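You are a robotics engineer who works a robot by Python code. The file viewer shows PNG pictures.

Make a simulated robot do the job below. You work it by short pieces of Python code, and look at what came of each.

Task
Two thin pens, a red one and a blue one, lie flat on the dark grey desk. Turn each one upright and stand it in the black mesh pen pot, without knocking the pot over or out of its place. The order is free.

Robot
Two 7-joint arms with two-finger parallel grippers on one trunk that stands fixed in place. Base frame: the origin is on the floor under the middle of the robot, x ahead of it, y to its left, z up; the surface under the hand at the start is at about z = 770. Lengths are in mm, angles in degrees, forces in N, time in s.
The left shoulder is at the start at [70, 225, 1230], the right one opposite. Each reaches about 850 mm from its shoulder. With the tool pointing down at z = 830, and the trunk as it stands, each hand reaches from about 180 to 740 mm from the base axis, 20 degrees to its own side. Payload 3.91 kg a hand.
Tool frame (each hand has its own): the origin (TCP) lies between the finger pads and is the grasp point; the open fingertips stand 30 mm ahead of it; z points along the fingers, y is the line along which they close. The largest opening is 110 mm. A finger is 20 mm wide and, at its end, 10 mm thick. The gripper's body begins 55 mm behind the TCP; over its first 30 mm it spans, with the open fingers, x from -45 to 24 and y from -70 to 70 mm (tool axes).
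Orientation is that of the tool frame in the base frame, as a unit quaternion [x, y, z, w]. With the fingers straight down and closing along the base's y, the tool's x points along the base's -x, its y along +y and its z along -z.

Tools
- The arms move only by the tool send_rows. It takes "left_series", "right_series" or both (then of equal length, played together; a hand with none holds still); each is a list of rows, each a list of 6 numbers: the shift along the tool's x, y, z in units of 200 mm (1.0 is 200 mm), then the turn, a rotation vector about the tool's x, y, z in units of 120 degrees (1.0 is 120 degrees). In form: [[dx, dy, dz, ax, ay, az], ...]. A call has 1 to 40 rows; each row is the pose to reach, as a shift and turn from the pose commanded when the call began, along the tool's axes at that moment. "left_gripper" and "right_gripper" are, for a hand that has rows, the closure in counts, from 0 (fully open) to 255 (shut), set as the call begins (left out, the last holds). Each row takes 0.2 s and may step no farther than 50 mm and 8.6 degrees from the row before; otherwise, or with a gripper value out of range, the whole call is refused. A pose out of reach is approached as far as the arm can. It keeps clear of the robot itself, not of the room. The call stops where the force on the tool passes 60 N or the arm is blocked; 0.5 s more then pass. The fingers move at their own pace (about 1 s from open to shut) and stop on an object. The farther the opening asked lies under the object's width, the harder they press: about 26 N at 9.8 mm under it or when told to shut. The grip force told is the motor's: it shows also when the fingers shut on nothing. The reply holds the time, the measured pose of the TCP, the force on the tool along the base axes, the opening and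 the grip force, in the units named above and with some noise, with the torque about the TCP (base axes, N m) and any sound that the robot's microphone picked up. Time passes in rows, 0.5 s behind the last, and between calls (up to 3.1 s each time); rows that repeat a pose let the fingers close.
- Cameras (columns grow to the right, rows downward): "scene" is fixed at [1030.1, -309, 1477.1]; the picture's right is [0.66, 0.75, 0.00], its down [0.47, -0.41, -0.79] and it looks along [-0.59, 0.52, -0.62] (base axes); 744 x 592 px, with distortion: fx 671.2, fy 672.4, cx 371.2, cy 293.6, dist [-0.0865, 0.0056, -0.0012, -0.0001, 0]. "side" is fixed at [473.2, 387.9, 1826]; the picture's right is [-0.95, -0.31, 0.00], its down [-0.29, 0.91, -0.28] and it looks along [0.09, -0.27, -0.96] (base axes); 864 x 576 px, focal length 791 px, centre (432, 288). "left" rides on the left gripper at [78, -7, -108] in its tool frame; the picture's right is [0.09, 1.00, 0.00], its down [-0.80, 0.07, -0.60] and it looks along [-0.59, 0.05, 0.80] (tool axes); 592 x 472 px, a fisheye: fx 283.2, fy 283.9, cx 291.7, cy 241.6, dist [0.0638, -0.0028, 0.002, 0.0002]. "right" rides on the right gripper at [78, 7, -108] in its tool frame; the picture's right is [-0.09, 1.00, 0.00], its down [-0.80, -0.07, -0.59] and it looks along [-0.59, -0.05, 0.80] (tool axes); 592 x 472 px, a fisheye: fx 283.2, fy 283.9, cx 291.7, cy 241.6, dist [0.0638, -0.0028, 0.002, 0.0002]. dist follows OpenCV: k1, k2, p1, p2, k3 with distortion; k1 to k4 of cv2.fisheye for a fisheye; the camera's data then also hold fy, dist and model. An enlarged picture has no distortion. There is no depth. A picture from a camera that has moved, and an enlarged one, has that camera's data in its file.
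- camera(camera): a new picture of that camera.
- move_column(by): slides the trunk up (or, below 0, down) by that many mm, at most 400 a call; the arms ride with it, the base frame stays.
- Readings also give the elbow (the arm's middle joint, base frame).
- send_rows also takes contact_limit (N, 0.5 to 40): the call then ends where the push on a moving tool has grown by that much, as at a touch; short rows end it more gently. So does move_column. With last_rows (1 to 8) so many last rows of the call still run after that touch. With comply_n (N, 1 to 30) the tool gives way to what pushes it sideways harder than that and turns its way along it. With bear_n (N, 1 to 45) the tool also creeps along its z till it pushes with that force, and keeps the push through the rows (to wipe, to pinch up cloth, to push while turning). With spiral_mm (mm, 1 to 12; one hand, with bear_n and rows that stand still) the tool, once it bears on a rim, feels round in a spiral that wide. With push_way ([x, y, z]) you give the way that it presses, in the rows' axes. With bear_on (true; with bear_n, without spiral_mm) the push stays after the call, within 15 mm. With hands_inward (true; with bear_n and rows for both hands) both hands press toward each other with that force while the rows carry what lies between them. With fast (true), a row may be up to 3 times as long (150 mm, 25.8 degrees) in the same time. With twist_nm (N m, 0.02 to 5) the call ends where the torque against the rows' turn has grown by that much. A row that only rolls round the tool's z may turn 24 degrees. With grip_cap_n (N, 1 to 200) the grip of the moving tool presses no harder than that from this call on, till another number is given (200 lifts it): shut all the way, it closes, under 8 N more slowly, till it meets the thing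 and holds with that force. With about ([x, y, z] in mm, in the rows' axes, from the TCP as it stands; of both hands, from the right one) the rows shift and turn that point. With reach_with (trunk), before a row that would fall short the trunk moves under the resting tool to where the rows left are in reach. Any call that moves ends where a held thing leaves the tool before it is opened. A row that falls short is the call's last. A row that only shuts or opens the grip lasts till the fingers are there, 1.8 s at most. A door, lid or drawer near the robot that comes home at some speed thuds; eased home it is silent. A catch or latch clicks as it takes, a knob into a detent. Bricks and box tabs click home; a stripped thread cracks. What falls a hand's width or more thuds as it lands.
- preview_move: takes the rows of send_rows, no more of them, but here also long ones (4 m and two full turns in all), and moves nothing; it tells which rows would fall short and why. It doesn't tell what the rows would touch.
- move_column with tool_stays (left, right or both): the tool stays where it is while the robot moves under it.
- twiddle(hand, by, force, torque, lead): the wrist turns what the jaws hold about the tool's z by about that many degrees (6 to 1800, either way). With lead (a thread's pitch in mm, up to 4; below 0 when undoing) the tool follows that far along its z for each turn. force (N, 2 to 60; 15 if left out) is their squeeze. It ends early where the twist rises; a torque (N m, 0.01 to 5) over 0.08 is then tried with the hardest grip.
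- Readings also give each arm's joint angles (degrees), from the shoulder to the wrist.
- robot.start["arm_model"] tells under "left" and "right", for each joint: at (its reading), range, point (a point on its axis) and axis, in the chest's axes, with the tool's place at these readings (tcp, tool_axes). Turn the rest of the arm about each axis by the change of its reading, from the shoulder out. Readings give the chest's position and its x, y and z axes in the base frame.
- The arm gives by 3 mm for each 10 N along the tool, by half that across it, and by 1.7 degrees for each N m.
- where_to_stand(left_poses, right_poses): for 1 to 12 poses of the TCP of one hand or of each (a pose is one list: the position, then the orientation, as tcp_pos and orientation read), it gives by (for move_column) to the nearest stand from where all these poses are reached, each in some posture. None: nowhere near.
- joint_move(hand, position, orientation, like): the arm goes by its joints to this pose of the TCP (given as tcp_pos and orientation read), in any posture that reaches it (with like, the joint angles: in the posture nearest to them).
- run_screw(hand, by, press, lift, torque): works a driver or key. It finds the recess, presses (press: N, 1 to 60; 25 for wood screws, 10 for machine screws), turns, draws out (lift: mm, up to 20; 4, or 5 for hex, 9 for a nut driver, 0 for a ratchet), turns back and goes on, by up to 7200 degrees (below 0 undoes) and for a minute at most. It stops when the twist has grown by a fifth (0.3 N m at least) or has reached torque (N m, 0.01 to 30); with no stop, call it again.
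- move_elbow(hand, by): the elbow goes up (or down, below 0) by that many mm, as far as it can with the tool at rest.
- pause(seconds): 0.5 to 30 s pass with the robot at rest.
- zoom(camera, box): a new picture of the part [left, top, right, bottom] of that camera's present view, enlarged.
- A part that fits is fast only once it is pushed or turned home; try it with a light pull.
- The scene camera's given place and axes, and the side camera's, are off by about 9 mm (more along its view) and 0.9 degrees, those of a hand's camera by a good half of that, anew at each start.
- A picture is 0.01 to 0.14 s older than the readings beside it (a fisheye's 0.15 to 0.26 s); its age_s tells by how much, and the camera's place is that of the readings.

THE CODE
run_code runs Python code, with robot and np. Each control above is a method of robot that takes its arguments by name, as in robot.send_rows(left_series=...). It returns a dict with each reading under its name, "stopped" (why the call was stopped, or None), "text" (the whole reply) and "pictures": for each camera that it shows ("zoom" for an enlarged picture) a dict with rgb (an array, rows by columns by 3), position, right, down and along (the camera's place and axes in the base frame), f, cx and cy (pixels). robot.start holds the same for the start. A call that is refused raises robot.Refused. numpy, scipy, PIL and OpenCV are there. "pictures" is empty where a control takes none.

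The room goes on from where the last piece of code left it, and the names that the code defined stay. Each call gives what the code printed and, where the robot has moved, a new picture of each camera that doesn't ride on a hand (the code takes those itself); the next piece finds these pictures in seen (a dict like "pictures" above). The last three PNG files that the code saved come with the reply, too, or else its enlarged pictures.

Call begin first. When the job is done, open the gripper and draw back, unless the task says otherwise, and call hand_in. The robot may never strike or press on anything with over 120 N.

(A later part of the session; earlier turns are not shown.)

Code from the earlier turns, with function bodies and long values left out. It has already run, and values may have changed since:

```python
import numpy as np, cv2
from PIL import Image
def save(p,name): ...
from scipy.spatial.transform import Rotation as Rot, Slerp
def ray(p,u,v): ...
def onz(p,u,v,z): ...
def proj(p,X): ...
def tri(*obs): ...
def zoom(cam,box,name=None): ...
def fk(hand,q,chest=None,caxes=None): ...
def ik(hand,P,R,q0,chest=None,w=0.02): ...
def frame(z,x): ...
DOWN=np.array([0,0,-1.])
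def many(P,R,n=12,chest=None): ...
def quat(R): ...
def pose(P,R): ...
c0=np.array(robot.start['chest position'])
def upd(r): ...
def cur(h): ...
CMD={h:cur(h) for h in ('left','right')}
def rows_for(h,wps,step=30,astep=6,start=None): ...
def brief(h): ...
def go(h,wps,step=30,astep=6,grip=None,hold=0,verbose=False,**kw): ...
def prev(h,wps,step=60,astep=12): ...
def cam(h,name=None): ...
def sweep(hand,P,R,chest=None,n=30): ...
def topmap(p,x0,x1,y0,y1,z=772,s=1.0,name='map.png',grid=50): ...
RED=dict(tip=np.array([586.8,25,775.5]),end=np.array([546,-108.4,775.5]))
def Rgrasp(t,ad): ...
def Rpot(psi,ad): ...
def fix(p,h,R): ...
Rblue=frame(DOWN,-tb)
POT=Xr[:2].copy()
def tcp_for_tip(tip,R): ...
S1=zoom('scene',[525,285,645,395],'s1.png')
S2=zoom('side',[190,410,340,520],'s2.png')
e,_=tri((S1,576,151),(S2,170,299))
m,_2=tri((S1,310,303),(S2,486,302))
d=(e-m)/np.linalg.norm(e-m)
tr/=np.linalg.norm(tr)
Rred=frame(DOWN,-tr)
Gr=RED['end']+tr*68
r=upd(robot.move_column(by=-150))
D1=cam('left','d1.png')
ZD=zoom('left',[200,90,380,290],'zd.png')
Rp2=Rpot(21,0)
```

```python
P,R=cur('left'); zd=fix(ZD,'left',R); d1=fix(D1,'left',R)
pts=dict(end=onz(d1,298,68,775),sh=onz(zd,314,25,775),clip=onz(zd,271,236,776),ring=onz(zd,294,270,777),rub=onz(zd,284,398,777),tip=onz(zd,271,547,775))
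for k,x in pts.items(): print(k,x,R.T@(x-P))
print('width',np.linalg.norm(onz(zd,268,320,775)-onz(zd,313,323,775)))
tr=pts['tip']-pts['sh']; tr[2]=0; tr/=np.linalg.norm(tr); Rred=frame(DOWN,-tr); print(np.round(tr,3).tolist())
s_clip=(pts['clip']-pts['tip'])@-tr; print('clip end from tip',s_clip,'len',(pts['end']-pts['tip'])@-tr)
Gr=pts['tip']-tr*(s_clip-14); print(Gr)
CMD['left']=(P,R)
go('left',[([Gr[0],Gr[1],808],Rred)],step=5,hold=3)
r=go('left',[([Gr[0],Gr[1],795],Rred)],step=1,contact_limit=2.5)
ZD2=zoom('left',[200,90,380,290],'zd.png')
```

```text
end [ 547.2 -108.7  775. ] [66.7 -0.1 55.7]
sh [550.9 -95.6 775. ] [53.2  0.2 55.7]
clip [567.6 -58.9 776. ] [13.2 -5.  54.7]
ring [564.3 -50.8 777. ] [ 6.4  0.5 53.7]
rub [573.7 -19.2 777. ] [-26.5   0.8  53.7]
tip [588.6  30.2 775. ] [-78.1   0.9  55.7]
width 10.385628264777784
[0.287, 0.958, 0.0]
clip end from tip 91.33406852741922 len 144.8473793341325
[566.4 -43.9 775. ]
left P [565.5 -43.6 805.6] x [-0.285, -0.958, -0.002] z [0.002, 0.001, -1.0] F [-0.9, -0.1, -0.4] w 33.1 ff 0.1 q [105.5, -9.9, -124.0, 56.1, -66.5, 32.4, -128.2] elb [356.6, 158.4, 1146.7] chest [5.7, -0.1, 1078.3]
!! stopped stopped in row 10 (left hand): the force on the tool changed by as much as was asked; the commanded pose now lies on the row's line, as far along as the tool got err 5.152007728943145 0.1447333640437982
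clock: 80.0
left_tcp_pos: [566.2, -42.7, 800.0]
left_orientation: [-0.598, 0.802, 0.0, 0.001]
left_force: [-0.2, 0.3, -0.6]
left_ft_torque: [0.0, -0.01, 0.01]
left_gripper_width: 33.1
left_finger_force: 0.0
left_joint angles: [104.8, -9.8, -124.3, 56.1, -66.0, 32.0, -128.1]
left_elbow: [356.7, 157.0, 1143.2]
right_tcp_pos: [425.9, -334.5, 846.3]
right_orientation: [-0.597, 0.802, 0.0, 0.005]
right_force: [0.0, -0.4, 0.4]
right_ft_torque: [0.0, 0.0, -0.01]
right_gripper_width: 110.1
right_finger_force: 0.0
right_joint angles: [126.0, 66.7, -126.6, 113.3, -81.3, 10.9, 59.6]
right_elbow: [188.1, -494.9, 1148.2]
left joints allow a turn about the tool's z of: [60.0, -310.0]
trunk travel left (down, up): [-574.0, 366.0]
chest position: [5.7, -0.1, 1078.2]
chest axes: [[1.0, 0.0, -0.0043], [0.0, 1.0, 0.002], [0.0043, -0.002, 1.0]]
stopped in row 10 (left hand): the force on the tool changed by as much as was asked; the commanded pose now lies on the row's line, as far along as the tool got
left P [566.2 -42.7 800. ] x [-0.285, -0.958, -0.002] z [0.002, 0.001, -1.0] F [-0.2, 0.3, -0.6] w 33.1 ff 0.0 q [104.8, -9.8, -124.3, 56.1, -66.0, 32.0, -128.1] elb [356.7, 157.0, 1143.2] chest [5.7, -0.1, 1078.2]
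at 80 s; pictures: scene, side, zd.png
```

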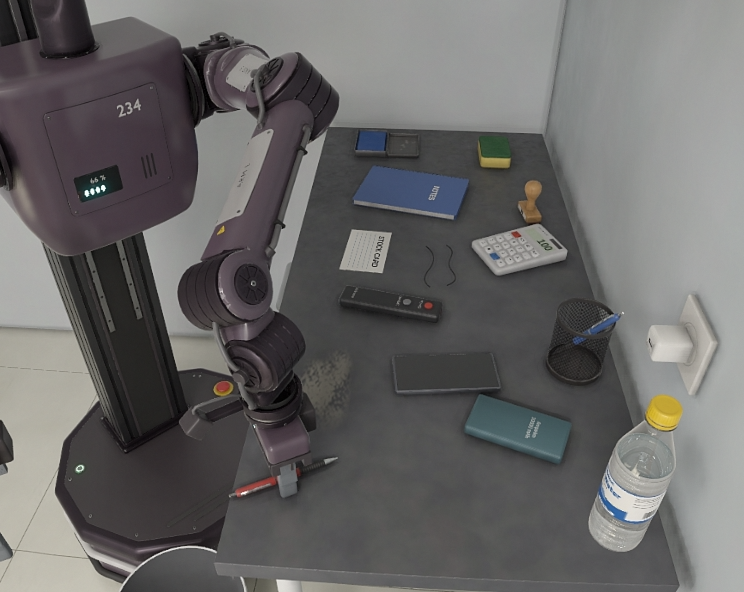

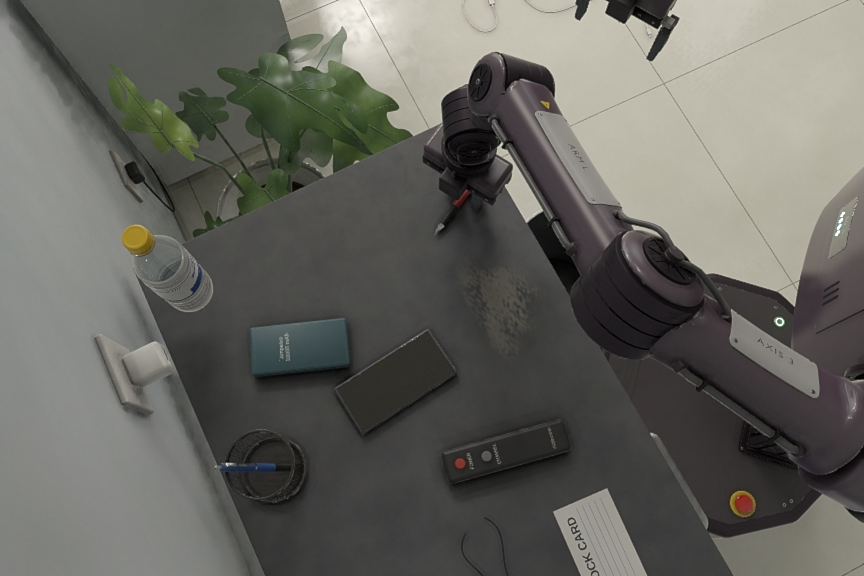

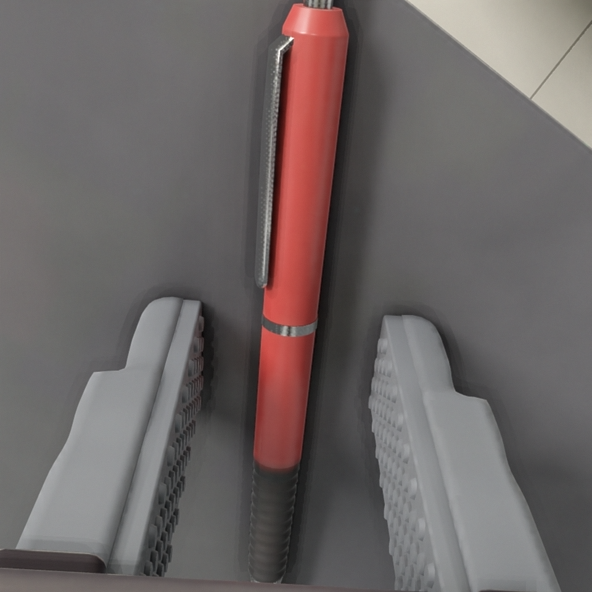

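```python
P,R=cur('left'); CMD['left']=(P,Rred); Pg=P.copy()
r=go('left',[(Pg+[0,0,0.2],Rred)],grip=255,hold=10,grip_cap_n=7)
r=go('left',[(Pg+[0,0,0.2],Rred)],grip=255,hold=4,grip_cap_n=12)
box=[240,130,340,280]
E0=zoom('left',box)
go('left',[(Pg+[0,0,6],Rred)],step=2,hold=2)
E1=zoom('left',box)
r=upd(robot.pause(seconds=25)); brief('left')
E2=zoom('left',box)
Image.fromarray(np.hstack([np.asarray(e['rgb'])[:,:].astype(np.uint8) for e in (E0,E1,E2)])).save('e.png')
Zs=zoom('scene',[220,420,350,520],'zs.png')
```

```text
left P [566.9 -42.1 800.7] x [-0.287, -0.958, -0.004] z [-0.001, 0.004, -1.0] F [0.8, 0.3, 1.3] w 9.0 ff 15.3 q [104.8, -10.1, -124.5, 55.6, -66.2, 32.3, -128.4] elb [357.2, 156.3, 1142.0] chest [5.5, -0.1, 1078.3]
left P [566.9 -42.1 800.7] x [-0.287, -0.958, -0.004] z [-0.001, 0.004, -1.0] F [0.7, -0.4, 2.4] w 9.0 ff 15.8 q [104.8, -10.1, -124.5, 55.6, -66.2, 32.4, -128.4] elb [357.2, 156.3, 1142.0] chest [5.4, -0.1, 1078.3]
left P [566.3 -43.4 807.3] x [-0.287, -0.958, -0.004] z [-0.001, 0.004, -1.0] F [0.5, -0.9, -0.5] w 9.0 ff 15.2 q [105.6, -10.0, -124.2, 56.0, -66.7, 32.7, -128.4] elb [356.9, 158.1, 1145.5] chest [5.7, -0.1, 1078.3]
left P [566.3 -43.4 807.3] x [-0.287, -0.958, -0.004] z [-0.001, 0.004, -1.0] F [0.4, -0.2, -1.0] w 9.0 ff 15.2 q [105.6, -10.0, -124.2, 56.0, -66.7, 32.7, -128.4] elb [356.9, 158.1, 1145.5] chest [5.7, -0.1, 1078.3]
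at 111 s; pictures: scene, side, e.png, zs.png
```

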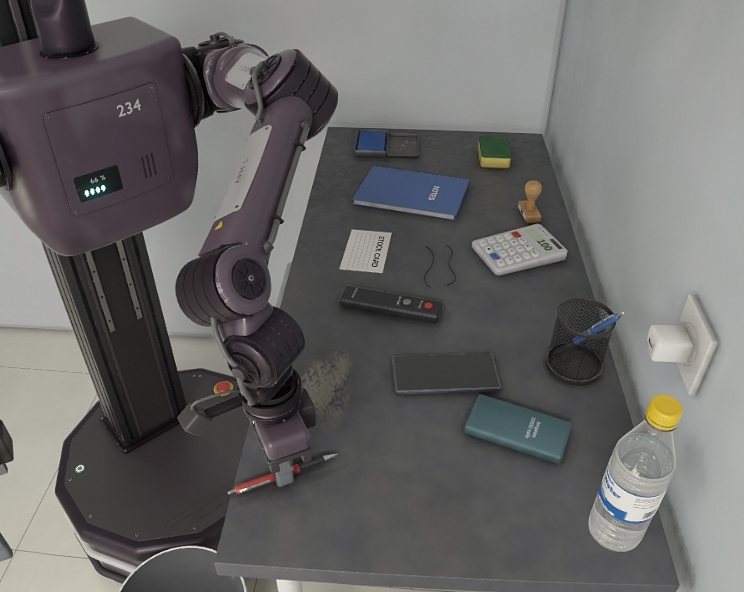

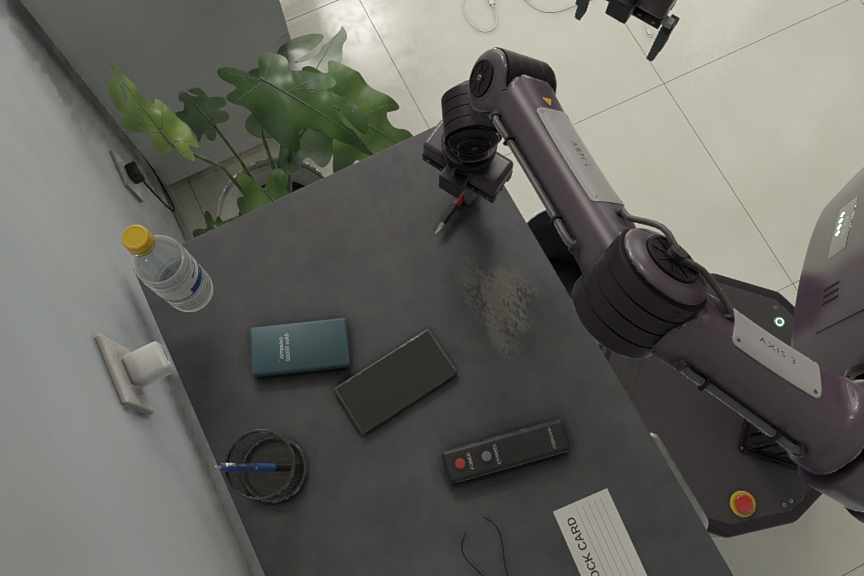

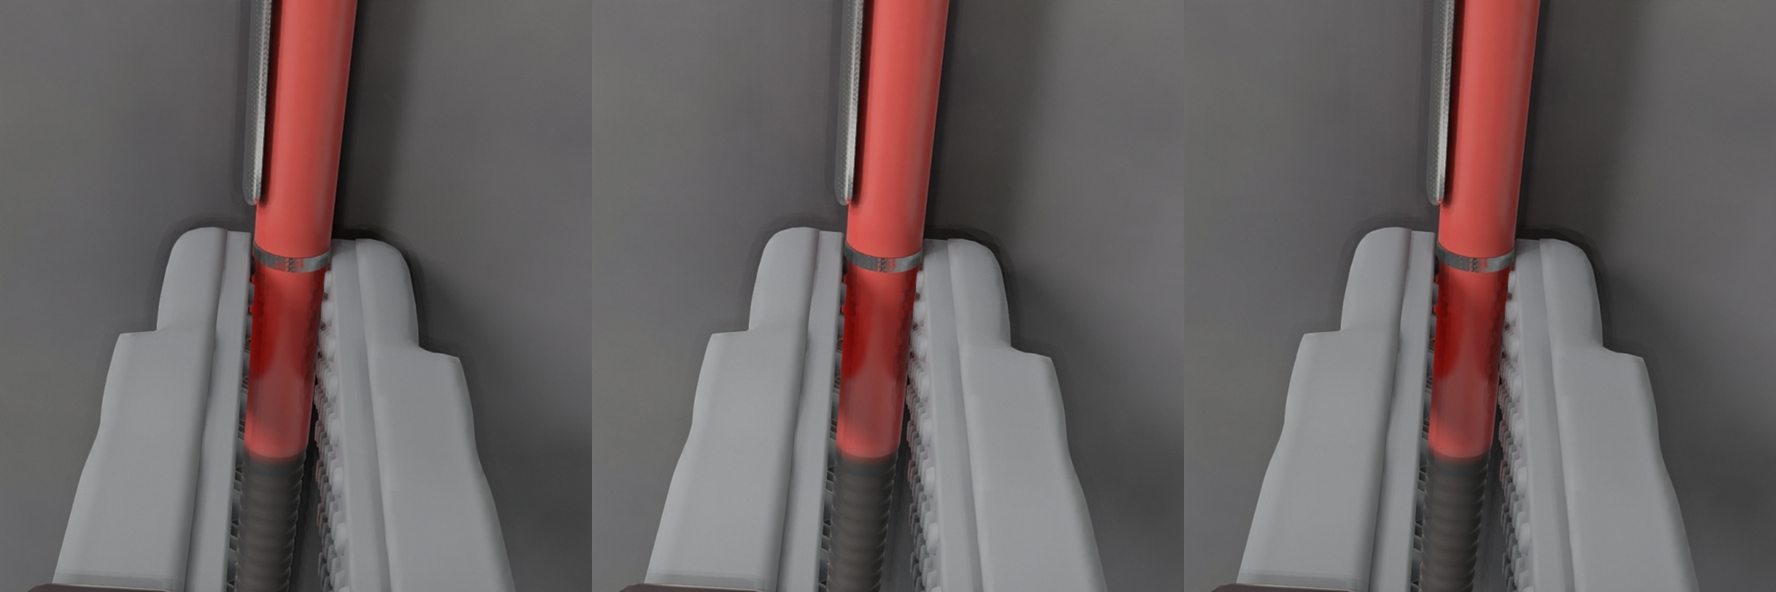

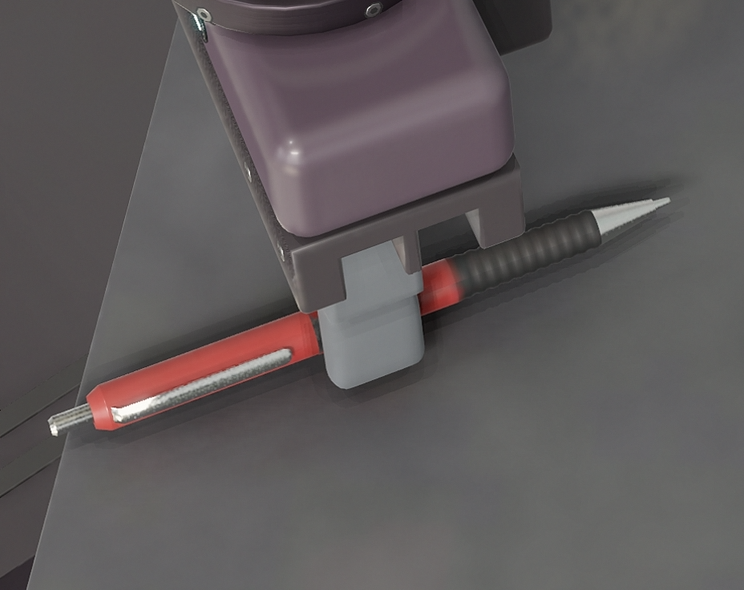

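```python
go('left',[(Pg+[0,0,15],Rred),([575,10,820],Rred),([560,60,850],Rred)],step=8,hold=1)
E3=zoom('left',box)
go('left',[([530,170,900],Rred)],step=12,hold=1)
E4=zoom('left',box)
Image.fromarray(np.hstack([np.asarray(e['rgb'])[:,:].astype(np.uint8) for e in (E2,E3,E4)])).save('e.png')
prev('left',[([570,340,970],Rp2),(np.r_[POT,965]-25*Rp2[:,2],Rp2),(np.r_[POT,878]-25*Rp2[:,2],Rp2)],step=20,astep=6)
```

```text
left P [560.   58.3 850.5] x [-0.287, -0.958, -0.004] z [-0.001, 0.004, -1.0] F [-0.2, 0.0, -0.1] w 9.0 ff 15.2 q [113.9, 9.0, -122.7, 75.2, -68.0, 29.7, -131.3] elb [345.0, 256.0, 1189.2] chest [3.6, -1.1, 1079.0]
left P [529.5 170.1 899. ] x [-0.287, -0.958, -0.004] z [0.002, 0.004, -1.0] F [-0.3, 0.1, -0.5] w 9.0 ff 15.6 q [124.2, 28.1, -124.6, 91.4, -72.4, 29.1, -137.9] elb [302.6, 354.6, 1223.0] chest [4.7, -0.5, 1078.8]
35 every row is in reach
at 118 s; pictures: scene, side, e.png
```

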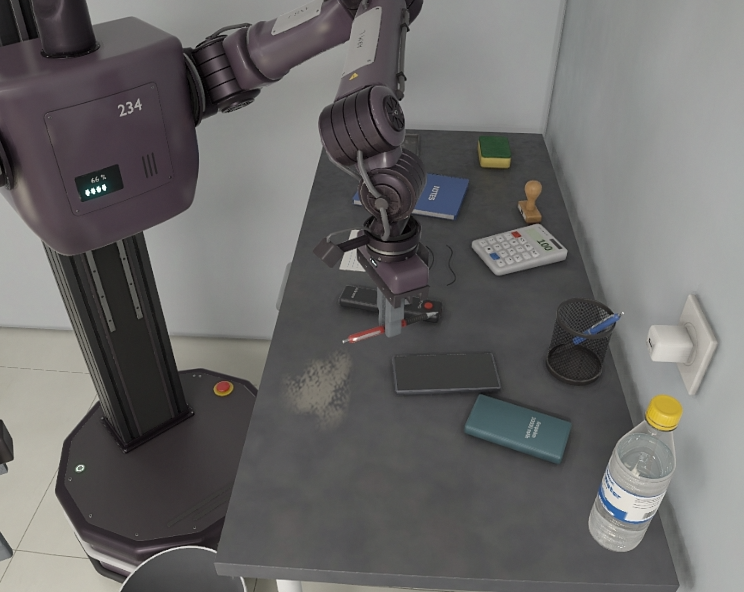

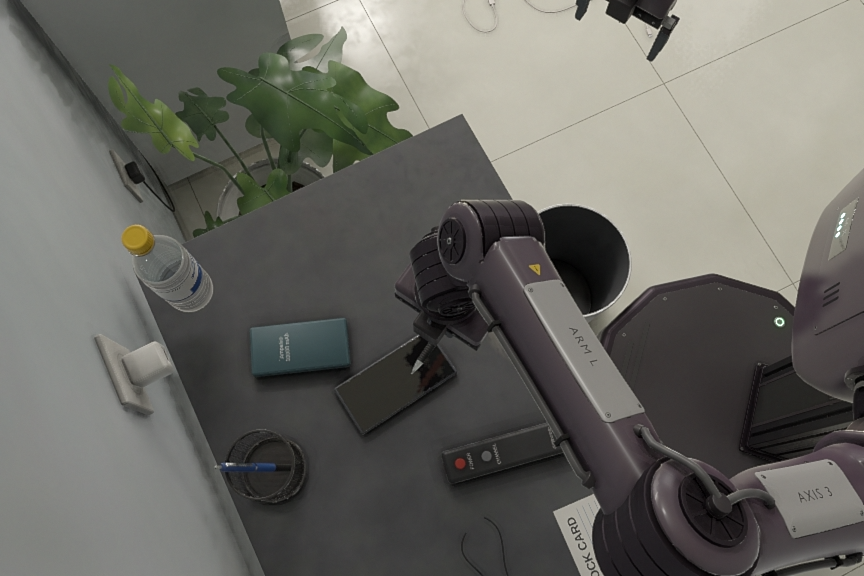

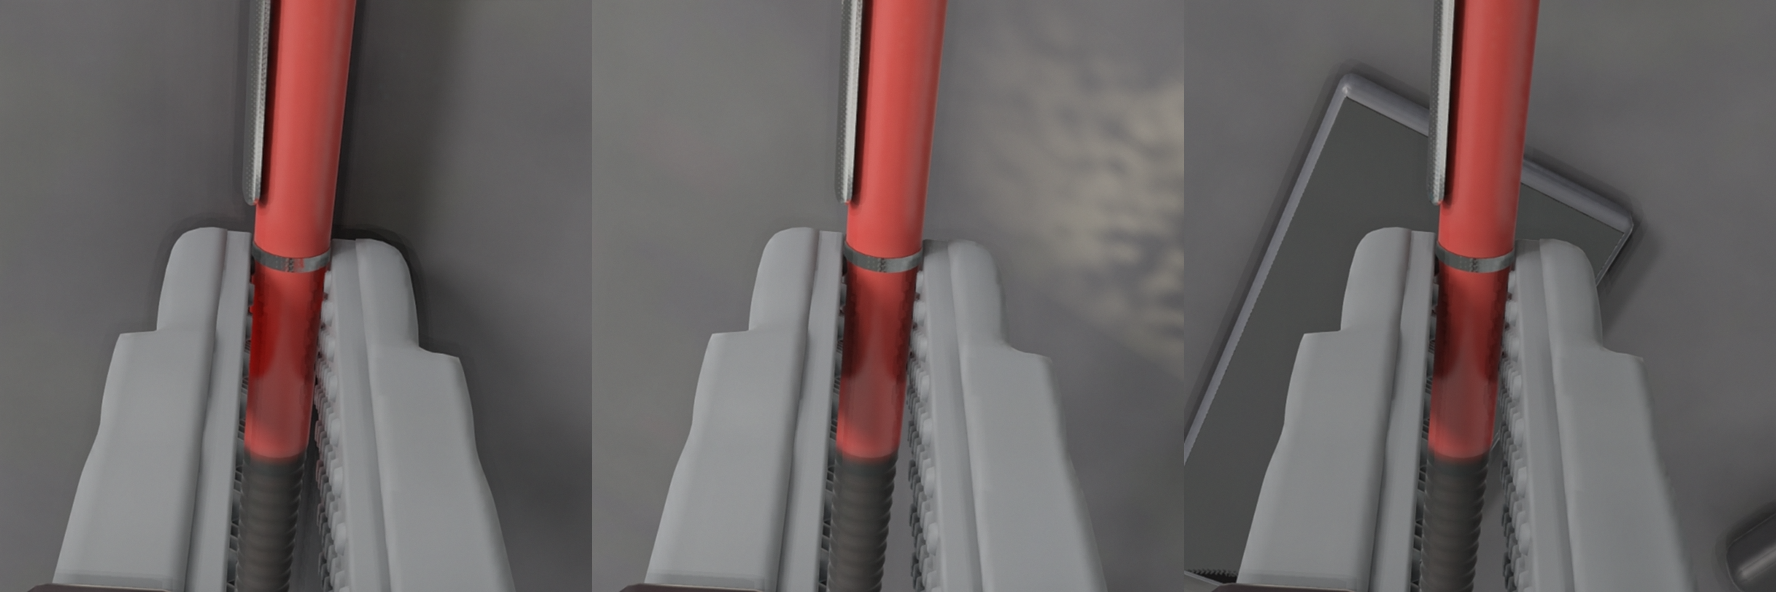

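```python
Pa,Ra=CMD['left']; Pb=np.array([575,350,965.]); rv=Rot.from_matrix(Ra.T@Rp2).as_rotvec(); ok=True
for s in np.linspace(0,1,7):
    Pi=Pa+(Pb-Pa)*s; Ri=Ra@Rot.from_rotvec(rv*s).as_matrix()
    tip=Pi+Ri@[-77,0,25]; wr=Pi+Ri@[0,0,-190]; cm=Pi+Ri@[95,0,-108]
    print(round(s,2),'tip',tip,'wrist',wr,'cam',cm); ok&= min(tip[2],wr[2]-60,cm[2]-30)>840
if ok:
    go('left',[(Pb,Rp2)],step=12,astep=4.2,hold=2)
    E5=zoom('left',box,'e.png')
    S1=zoom('scene',[470,190,690,400],'s1.png')
    S2=zoom('side',[200,400,380,520],'s2.png')
```

```text
0.0 tip [552.1 243.8 875. ] wrist [ 530.  170. 1090.] cam [ 502.7   79.  1008. ]
0.17 tip [546.2 271.5 873.8] wrist [ 489.9  233.1 1091.8] cam [ 507.4  125.2 1030. ]
0.33 tip [544.7 293.3 871.2] wrist [ 446.9  278.5 1077. ] cam [ 505.5  171.6 1047.1]
0.5 tip [549.3 310.6 869.4] wrist [ 409.8  303.7 1050.1] cam [ 498.5  215.3 1058.1]
0.67 tip [560.3 325.6 870.6] wrist [ 386.2  309.4 1017.5] cam [ 489.1  254.  1063.2]
0.83 tip [577.2 340.9 876.5] wrist [381.4 299.9 986.8] cam [ 480.   286.1 1063.2]
1.0 tip [598.3 359.  888. ] wrist [397.6 281.9 965. ] cam [ 474.2  311.3 1060. ]
left P [574.  350.8 965.4] x [0.003, 0.001, 1.0] z [0.933, 0.359, -0.003] F [-0.2, 0.1, 0.1] w 9.0 ff 15.4 q [91.6, 72.6, -124.3, 121.2, 59.8, -61.1, -124.2] elb [177.5, 505.0, 1069.2] chest [3.8, 0.7, 1074.9]
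at 126 s; pictures: scene, side, e.png, s1.png, s2.png
```

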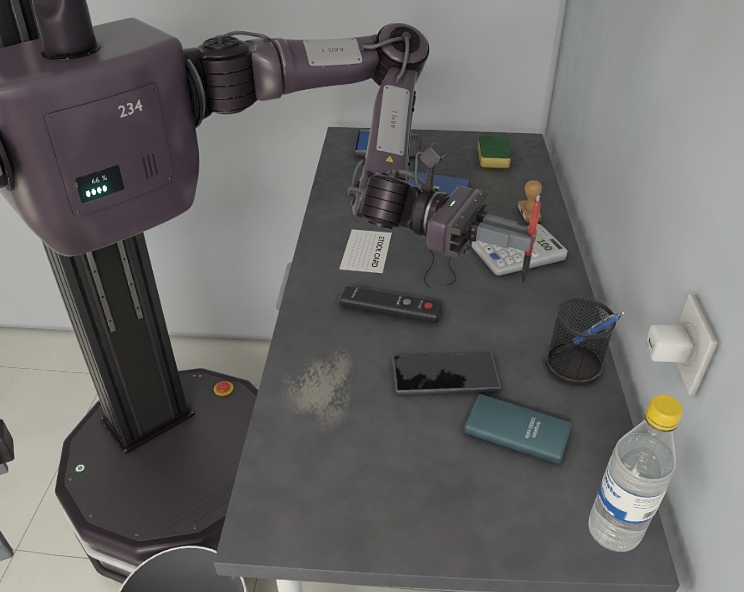

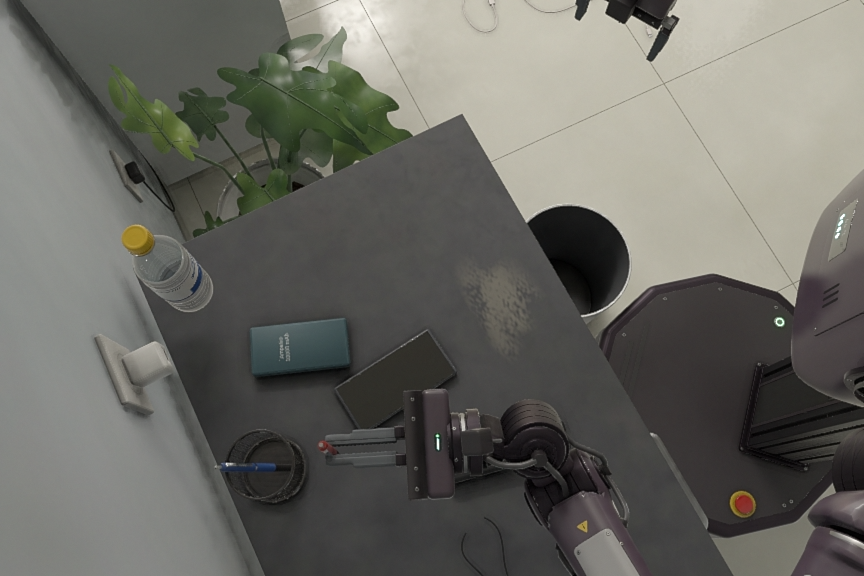

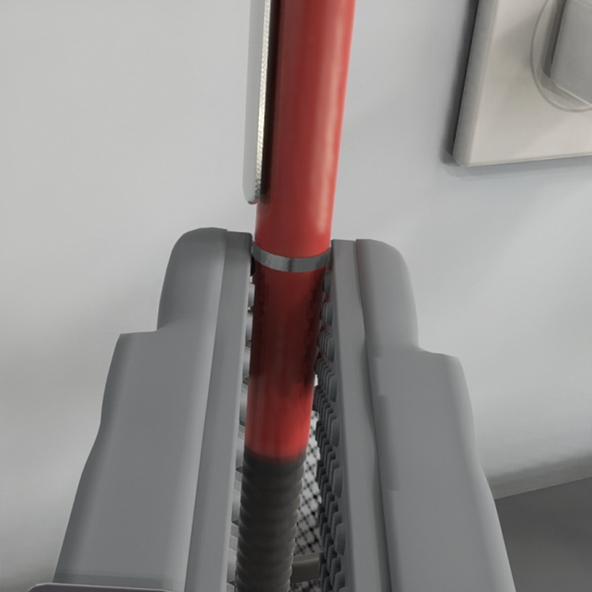

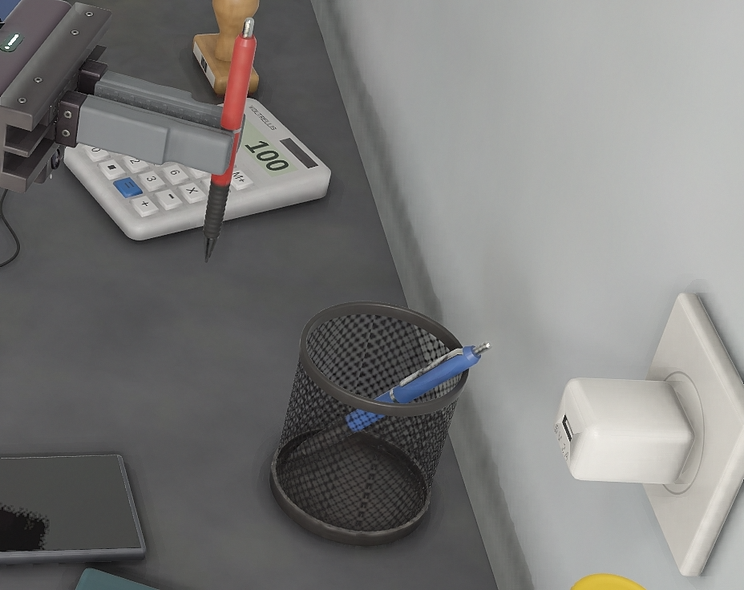

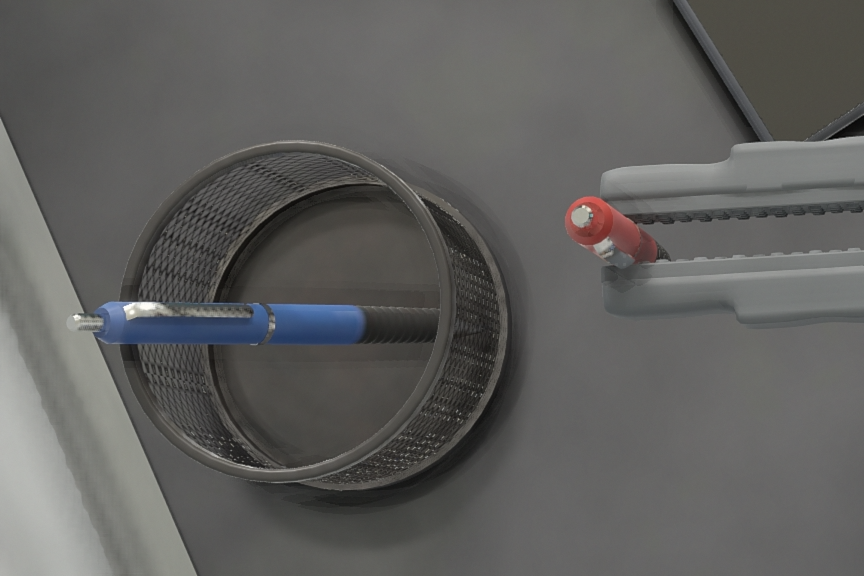

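```python
P,R=cur('left')
for nm,loc in (('end',[68,0,25]),('tip',[-76.5,0,25])):
    X=P+R@loc; print(nm,X,proj(S1,X),proj(S2,X))
print('obs end',tri((S1,249,20),(S2,581,217)))
hh=np.array([np.cos(np.radians(21)),np.sin(np.radians(21)),0]); rt=np.array([hh[1],-hh[0],0])
C=np.array([POT[0],POT[1],0])
Rq=Rpot(21,8)
def tcp_for_grasp(al,lat,z,R): return C+hh*al+rt*lat+[0,0,z]-25*R[:,2]
go('left',[(tcp_for_grasp(2,16,962,Rq),Rq)],step=8,astep=2,hold=3)
S1=zoom('scene',[510,220,680,395],'s1.png')
S2=zoom('side',[180,400,360,520],'s2.png')
P,R=cur('left')
for nm,loc in (('end',[68,0,25]),('tip',[-76.5,0,25])):
    X=P+R@loc; print(nm,X,proj(S1,X),proj(S2,X),(X-C)@hh,(X-C)@rt)
```

```text
end [ 597.5  359.8 1033.3] [246.   24.5] [578.8 242.6]
tip [597.1 359.7 888.8] [202.8 265.8] [661.3 292.7]
obs end (array([ 599.5,  355.9, 1038.1]), [1.6, 1.6])
left P [672.3 372.6 966.3] x [0.134, 0.057, 0.989] z [0.922, 0.358, -0.146] F [-0.1, -0.2, -0.5] w 9.0 ff 14.9 q [88.8, 68.6, -101.9, 104.5, 3.4, -56.6, -84.1] elb [195.2, 495.4, 1068.6] chest [4.1, 0.8, 1074.9]
end [ 704.5  385.4 1029.9] [444.   21.8] [147.9 202.2] 11.963677453131623 16.103794715844142
tip [685.1 377.2 887. ] [313.1 301.1] [392.8 249.6] -9.08113089165297 16.803939517027455
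at 129 s; pictures: scene, side, s1.png, s2.png
```

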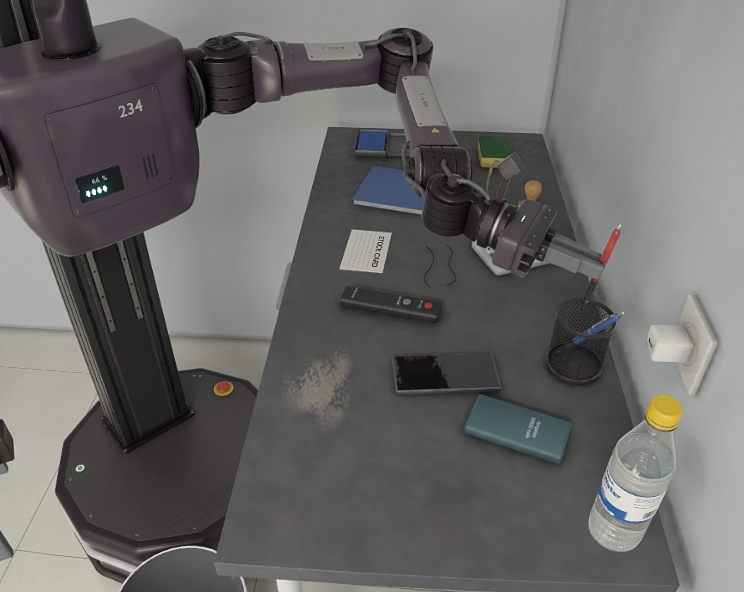

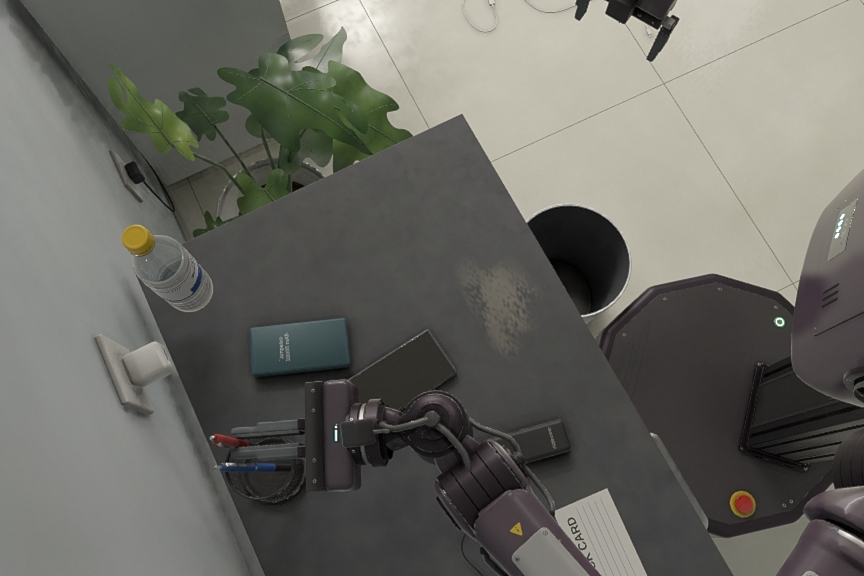

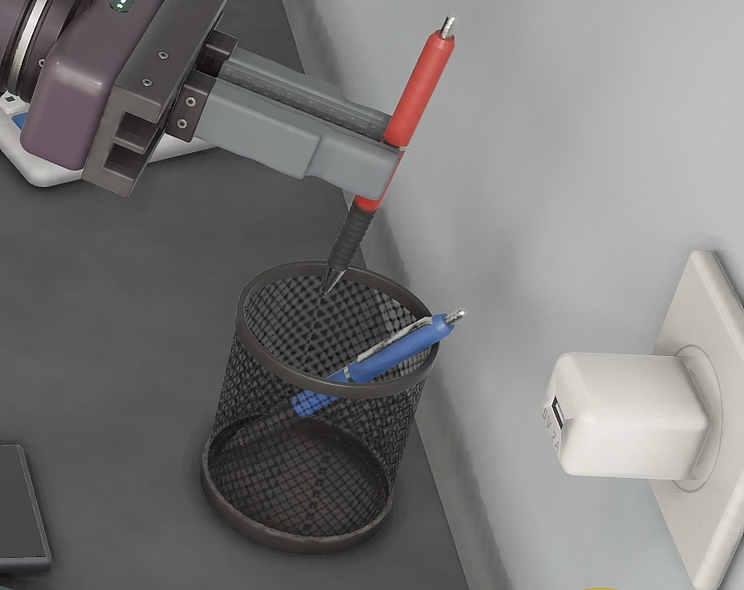

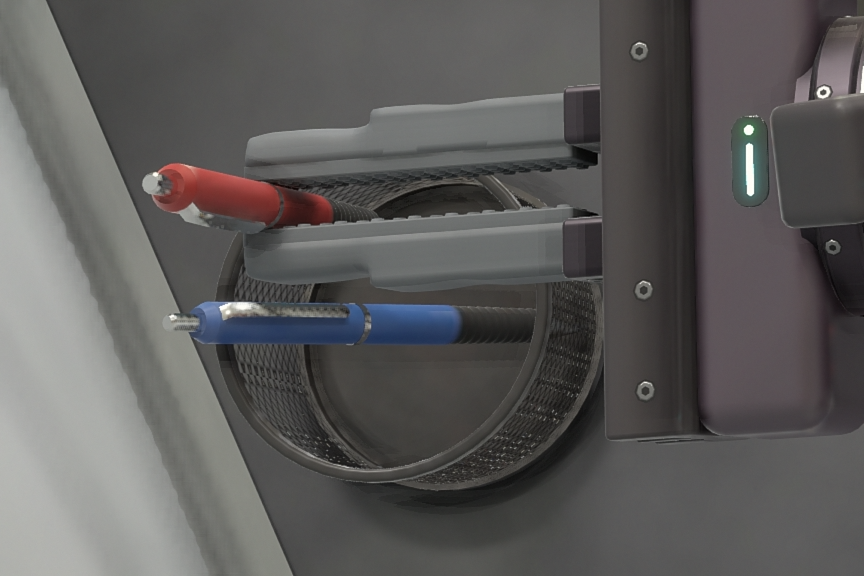

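```python
r=go('left',[(tcp_for_grasp(2,15,888,Rq),Rq)],step=4,contact_limit=2.5,hold=2)
S1=zoom('scene',[510,240,670,395],'s1.png')
S2=zoom('side',[180,400,360,520],'s2.png')
P,R=cur('left')
for nm,loc in (('grasp',[0,0,25]),('tip',[-76.5,0,25])):
    X=P+R@loc; print(nm,X,(X-C)@hh,(X-C)@rt)
```

```text
left P [672.3 372.1 892.5] x [0.135, 0.055, 0.989] z [0.923, 0.357, -0.145] F [0.3, -0.7, 0.7] w 9.0 ff 15.7 q [83.5, 64.2, -110.8, 99.3, 21.8, -55.4, -90.2] elb [216.8, 486.8, 1055.9] chest [4.2, 0.7, 1074.9]
grasp [695.4 381.  888.9] 1.8820368277222845 16.932161553625612
tip [685.1 376.8 813.2] -9.241751107483129 17.189040505781886
at 134 s; pictures: scene, side, s1.png, s2.png
```

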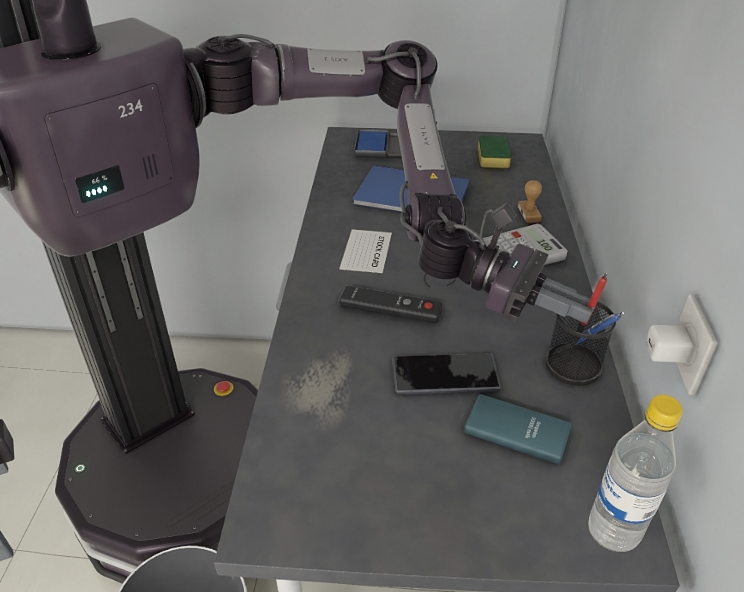

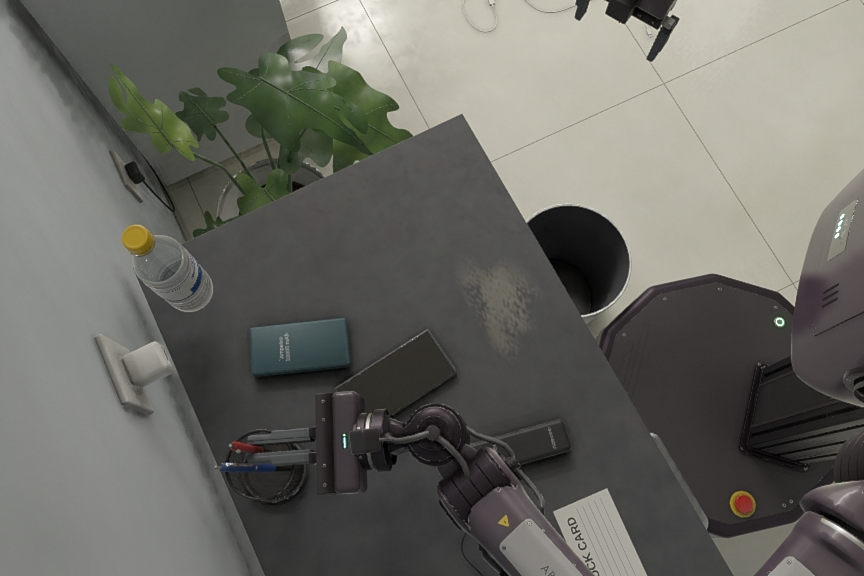

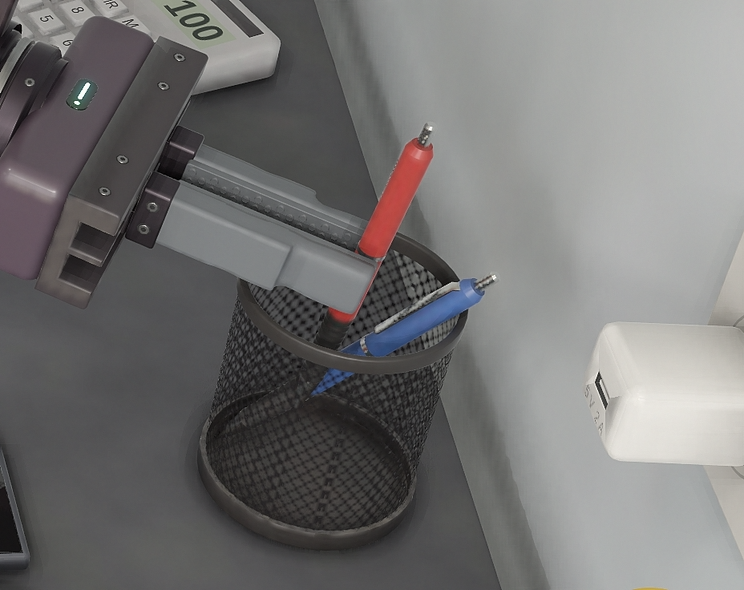

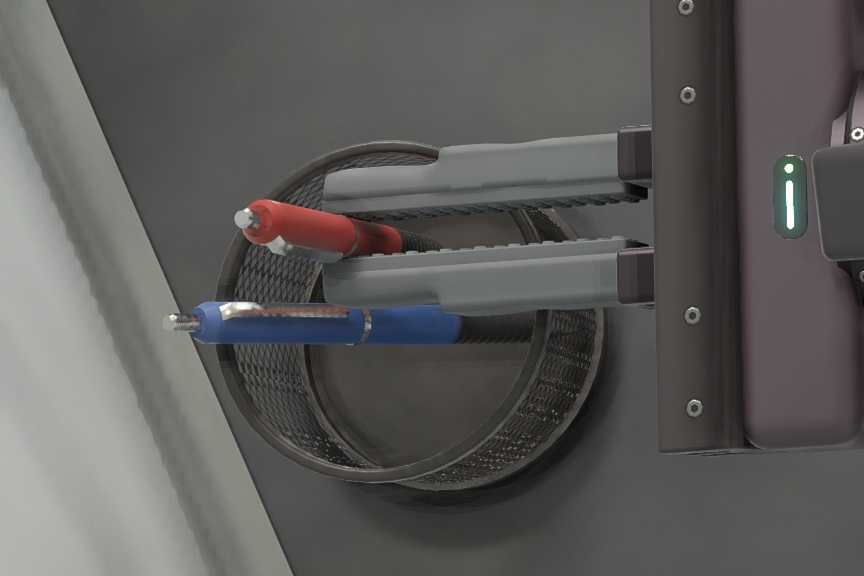

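```python
r=go('left',[(tcp_for_grasp(1,13,877,Rq),Rq)],step=1.2,contact_limit=2.0,hold=2)
S1=zoom('scene',[530,265,650,395],'s1.png')
P,R=cur('left')
for nm,loc in (('grasp',[0,0,25]),('tip',[-76.5,0,25])):
    X=P+R@loc; print(nm,X,(X-C)@hh,(X-C)@rt)
```

```text
left P [670.2 374.1 880.4] x [0.132, 0.056, 0.99] z [0.924, 0.356, -0.143] F [-0.6, 0.1, 0.1] w 9.0 ff 15.8 q [82.6, 63.6, -111.9, 98.2, 24.0, -54.9, -90.7] elb [220.7, 482.1, 1050.0] chest [4.2, 0.7, 1074.9]
grasp [693.3 383.  876.8] 0.6473257482986636 14.350392166789145
tip [683.2 378.7 801.1] -10.287449035556193 14.74488041984656
at 136 s; pictures: scene, side, s1.png
```

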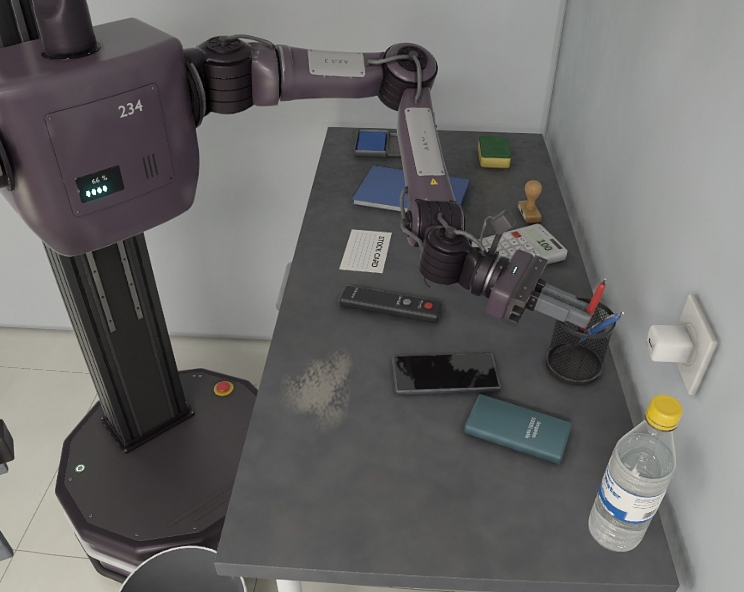

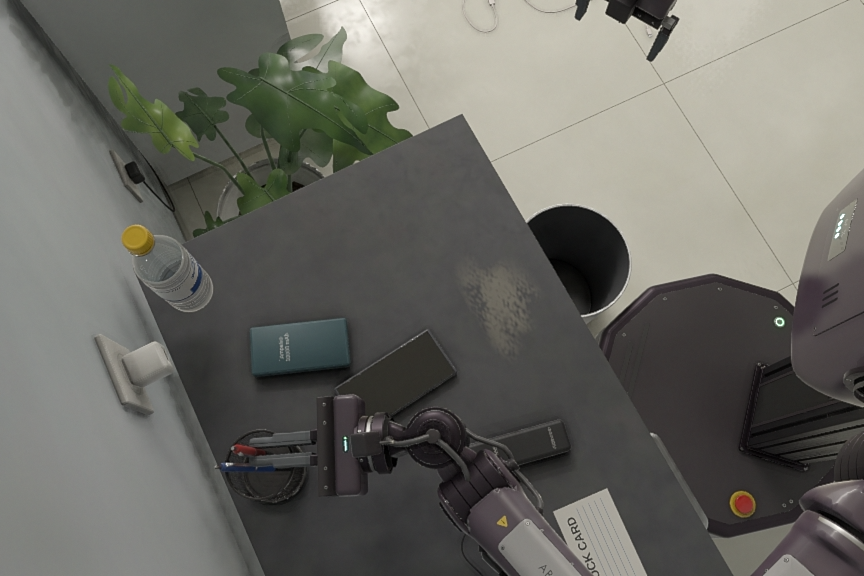

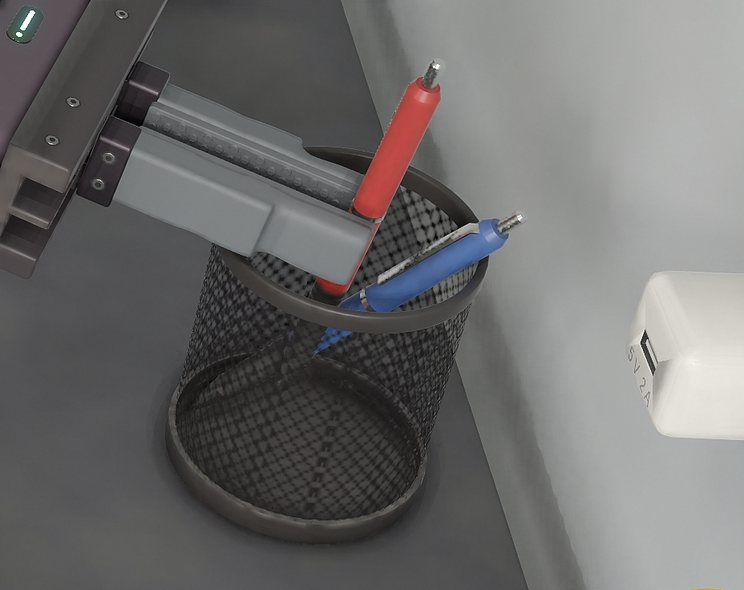

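```python
r=go('left',[CMD['left']],grip=200,hold=9,verbose=True)
S1=zoom('scene',[530,265,650,395],'s1.png')
S2=zoom('side',[180,400,360,520],'s2.png')
```

```text
clock: 138.8
left_tcp_pos: [669.7, 374.0, 880.3]
left_orientation: [0.742, 0.138, 0.645, -0.12]
left_force: [0.7, -0.1, -0.6]
left_mean force: [-0.03, -0.01, -0.04]
left_ft_torque: [0.0, 0.02, -0.04]
left_gripper_width: 24.1
left_finger_force: 0.0
left_joint angles: [82.6, 63.4, -112.5, 98.1, 25.2, -55.0, -91.5]
left_elbow: [219.4, 485.4, 1049.9]
right_tcp_pos: [426.8, -332.2, 846.9]
right_orientation: [-0.597, 0.802, 0.0, 0.005]
right_force: [0.3, -0.2, -0.3]
right_mean force: [-0.04, 0.0, 0.1]
right_ft_torque: [0.0, 0.0, 0.0]
right_gripper_width: 110.1
right_finger_force: 0.0
right_joint angles: [126.1, 66.8, -126.5, 113.1, -81.5, 11.1, 59.4]
right_elbow: [183.4, -492.1, 1144.9]
left joints allow a turn about the tool's z of: [110.0, -360.0]
trunk travel left (down, up): [-574.0, 366.0]
chest position: [4.2, 0.7, 1074.9]
chest axes: [[1.0, 0.0, -0.0038], [0.0, 1.0, 0.0], [0.0038, 0.0, 1.0]]
left P [669.7 374.  880.3] x [0.13, 0.05, 0.99] z [0.924, 0.356, -0.139] F [0.7, -0.1, -0.6] w 24.1 ff 0.0 q [82.6, 63.4, -112.5, 98.1, 25.2, -55.0, -91.5] elb [219.4, 485.4, 1049.9] chest [4.2, 0.7, 1074.9]
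at 139 s; pictures: scene, side, s1.png, s2.png
```

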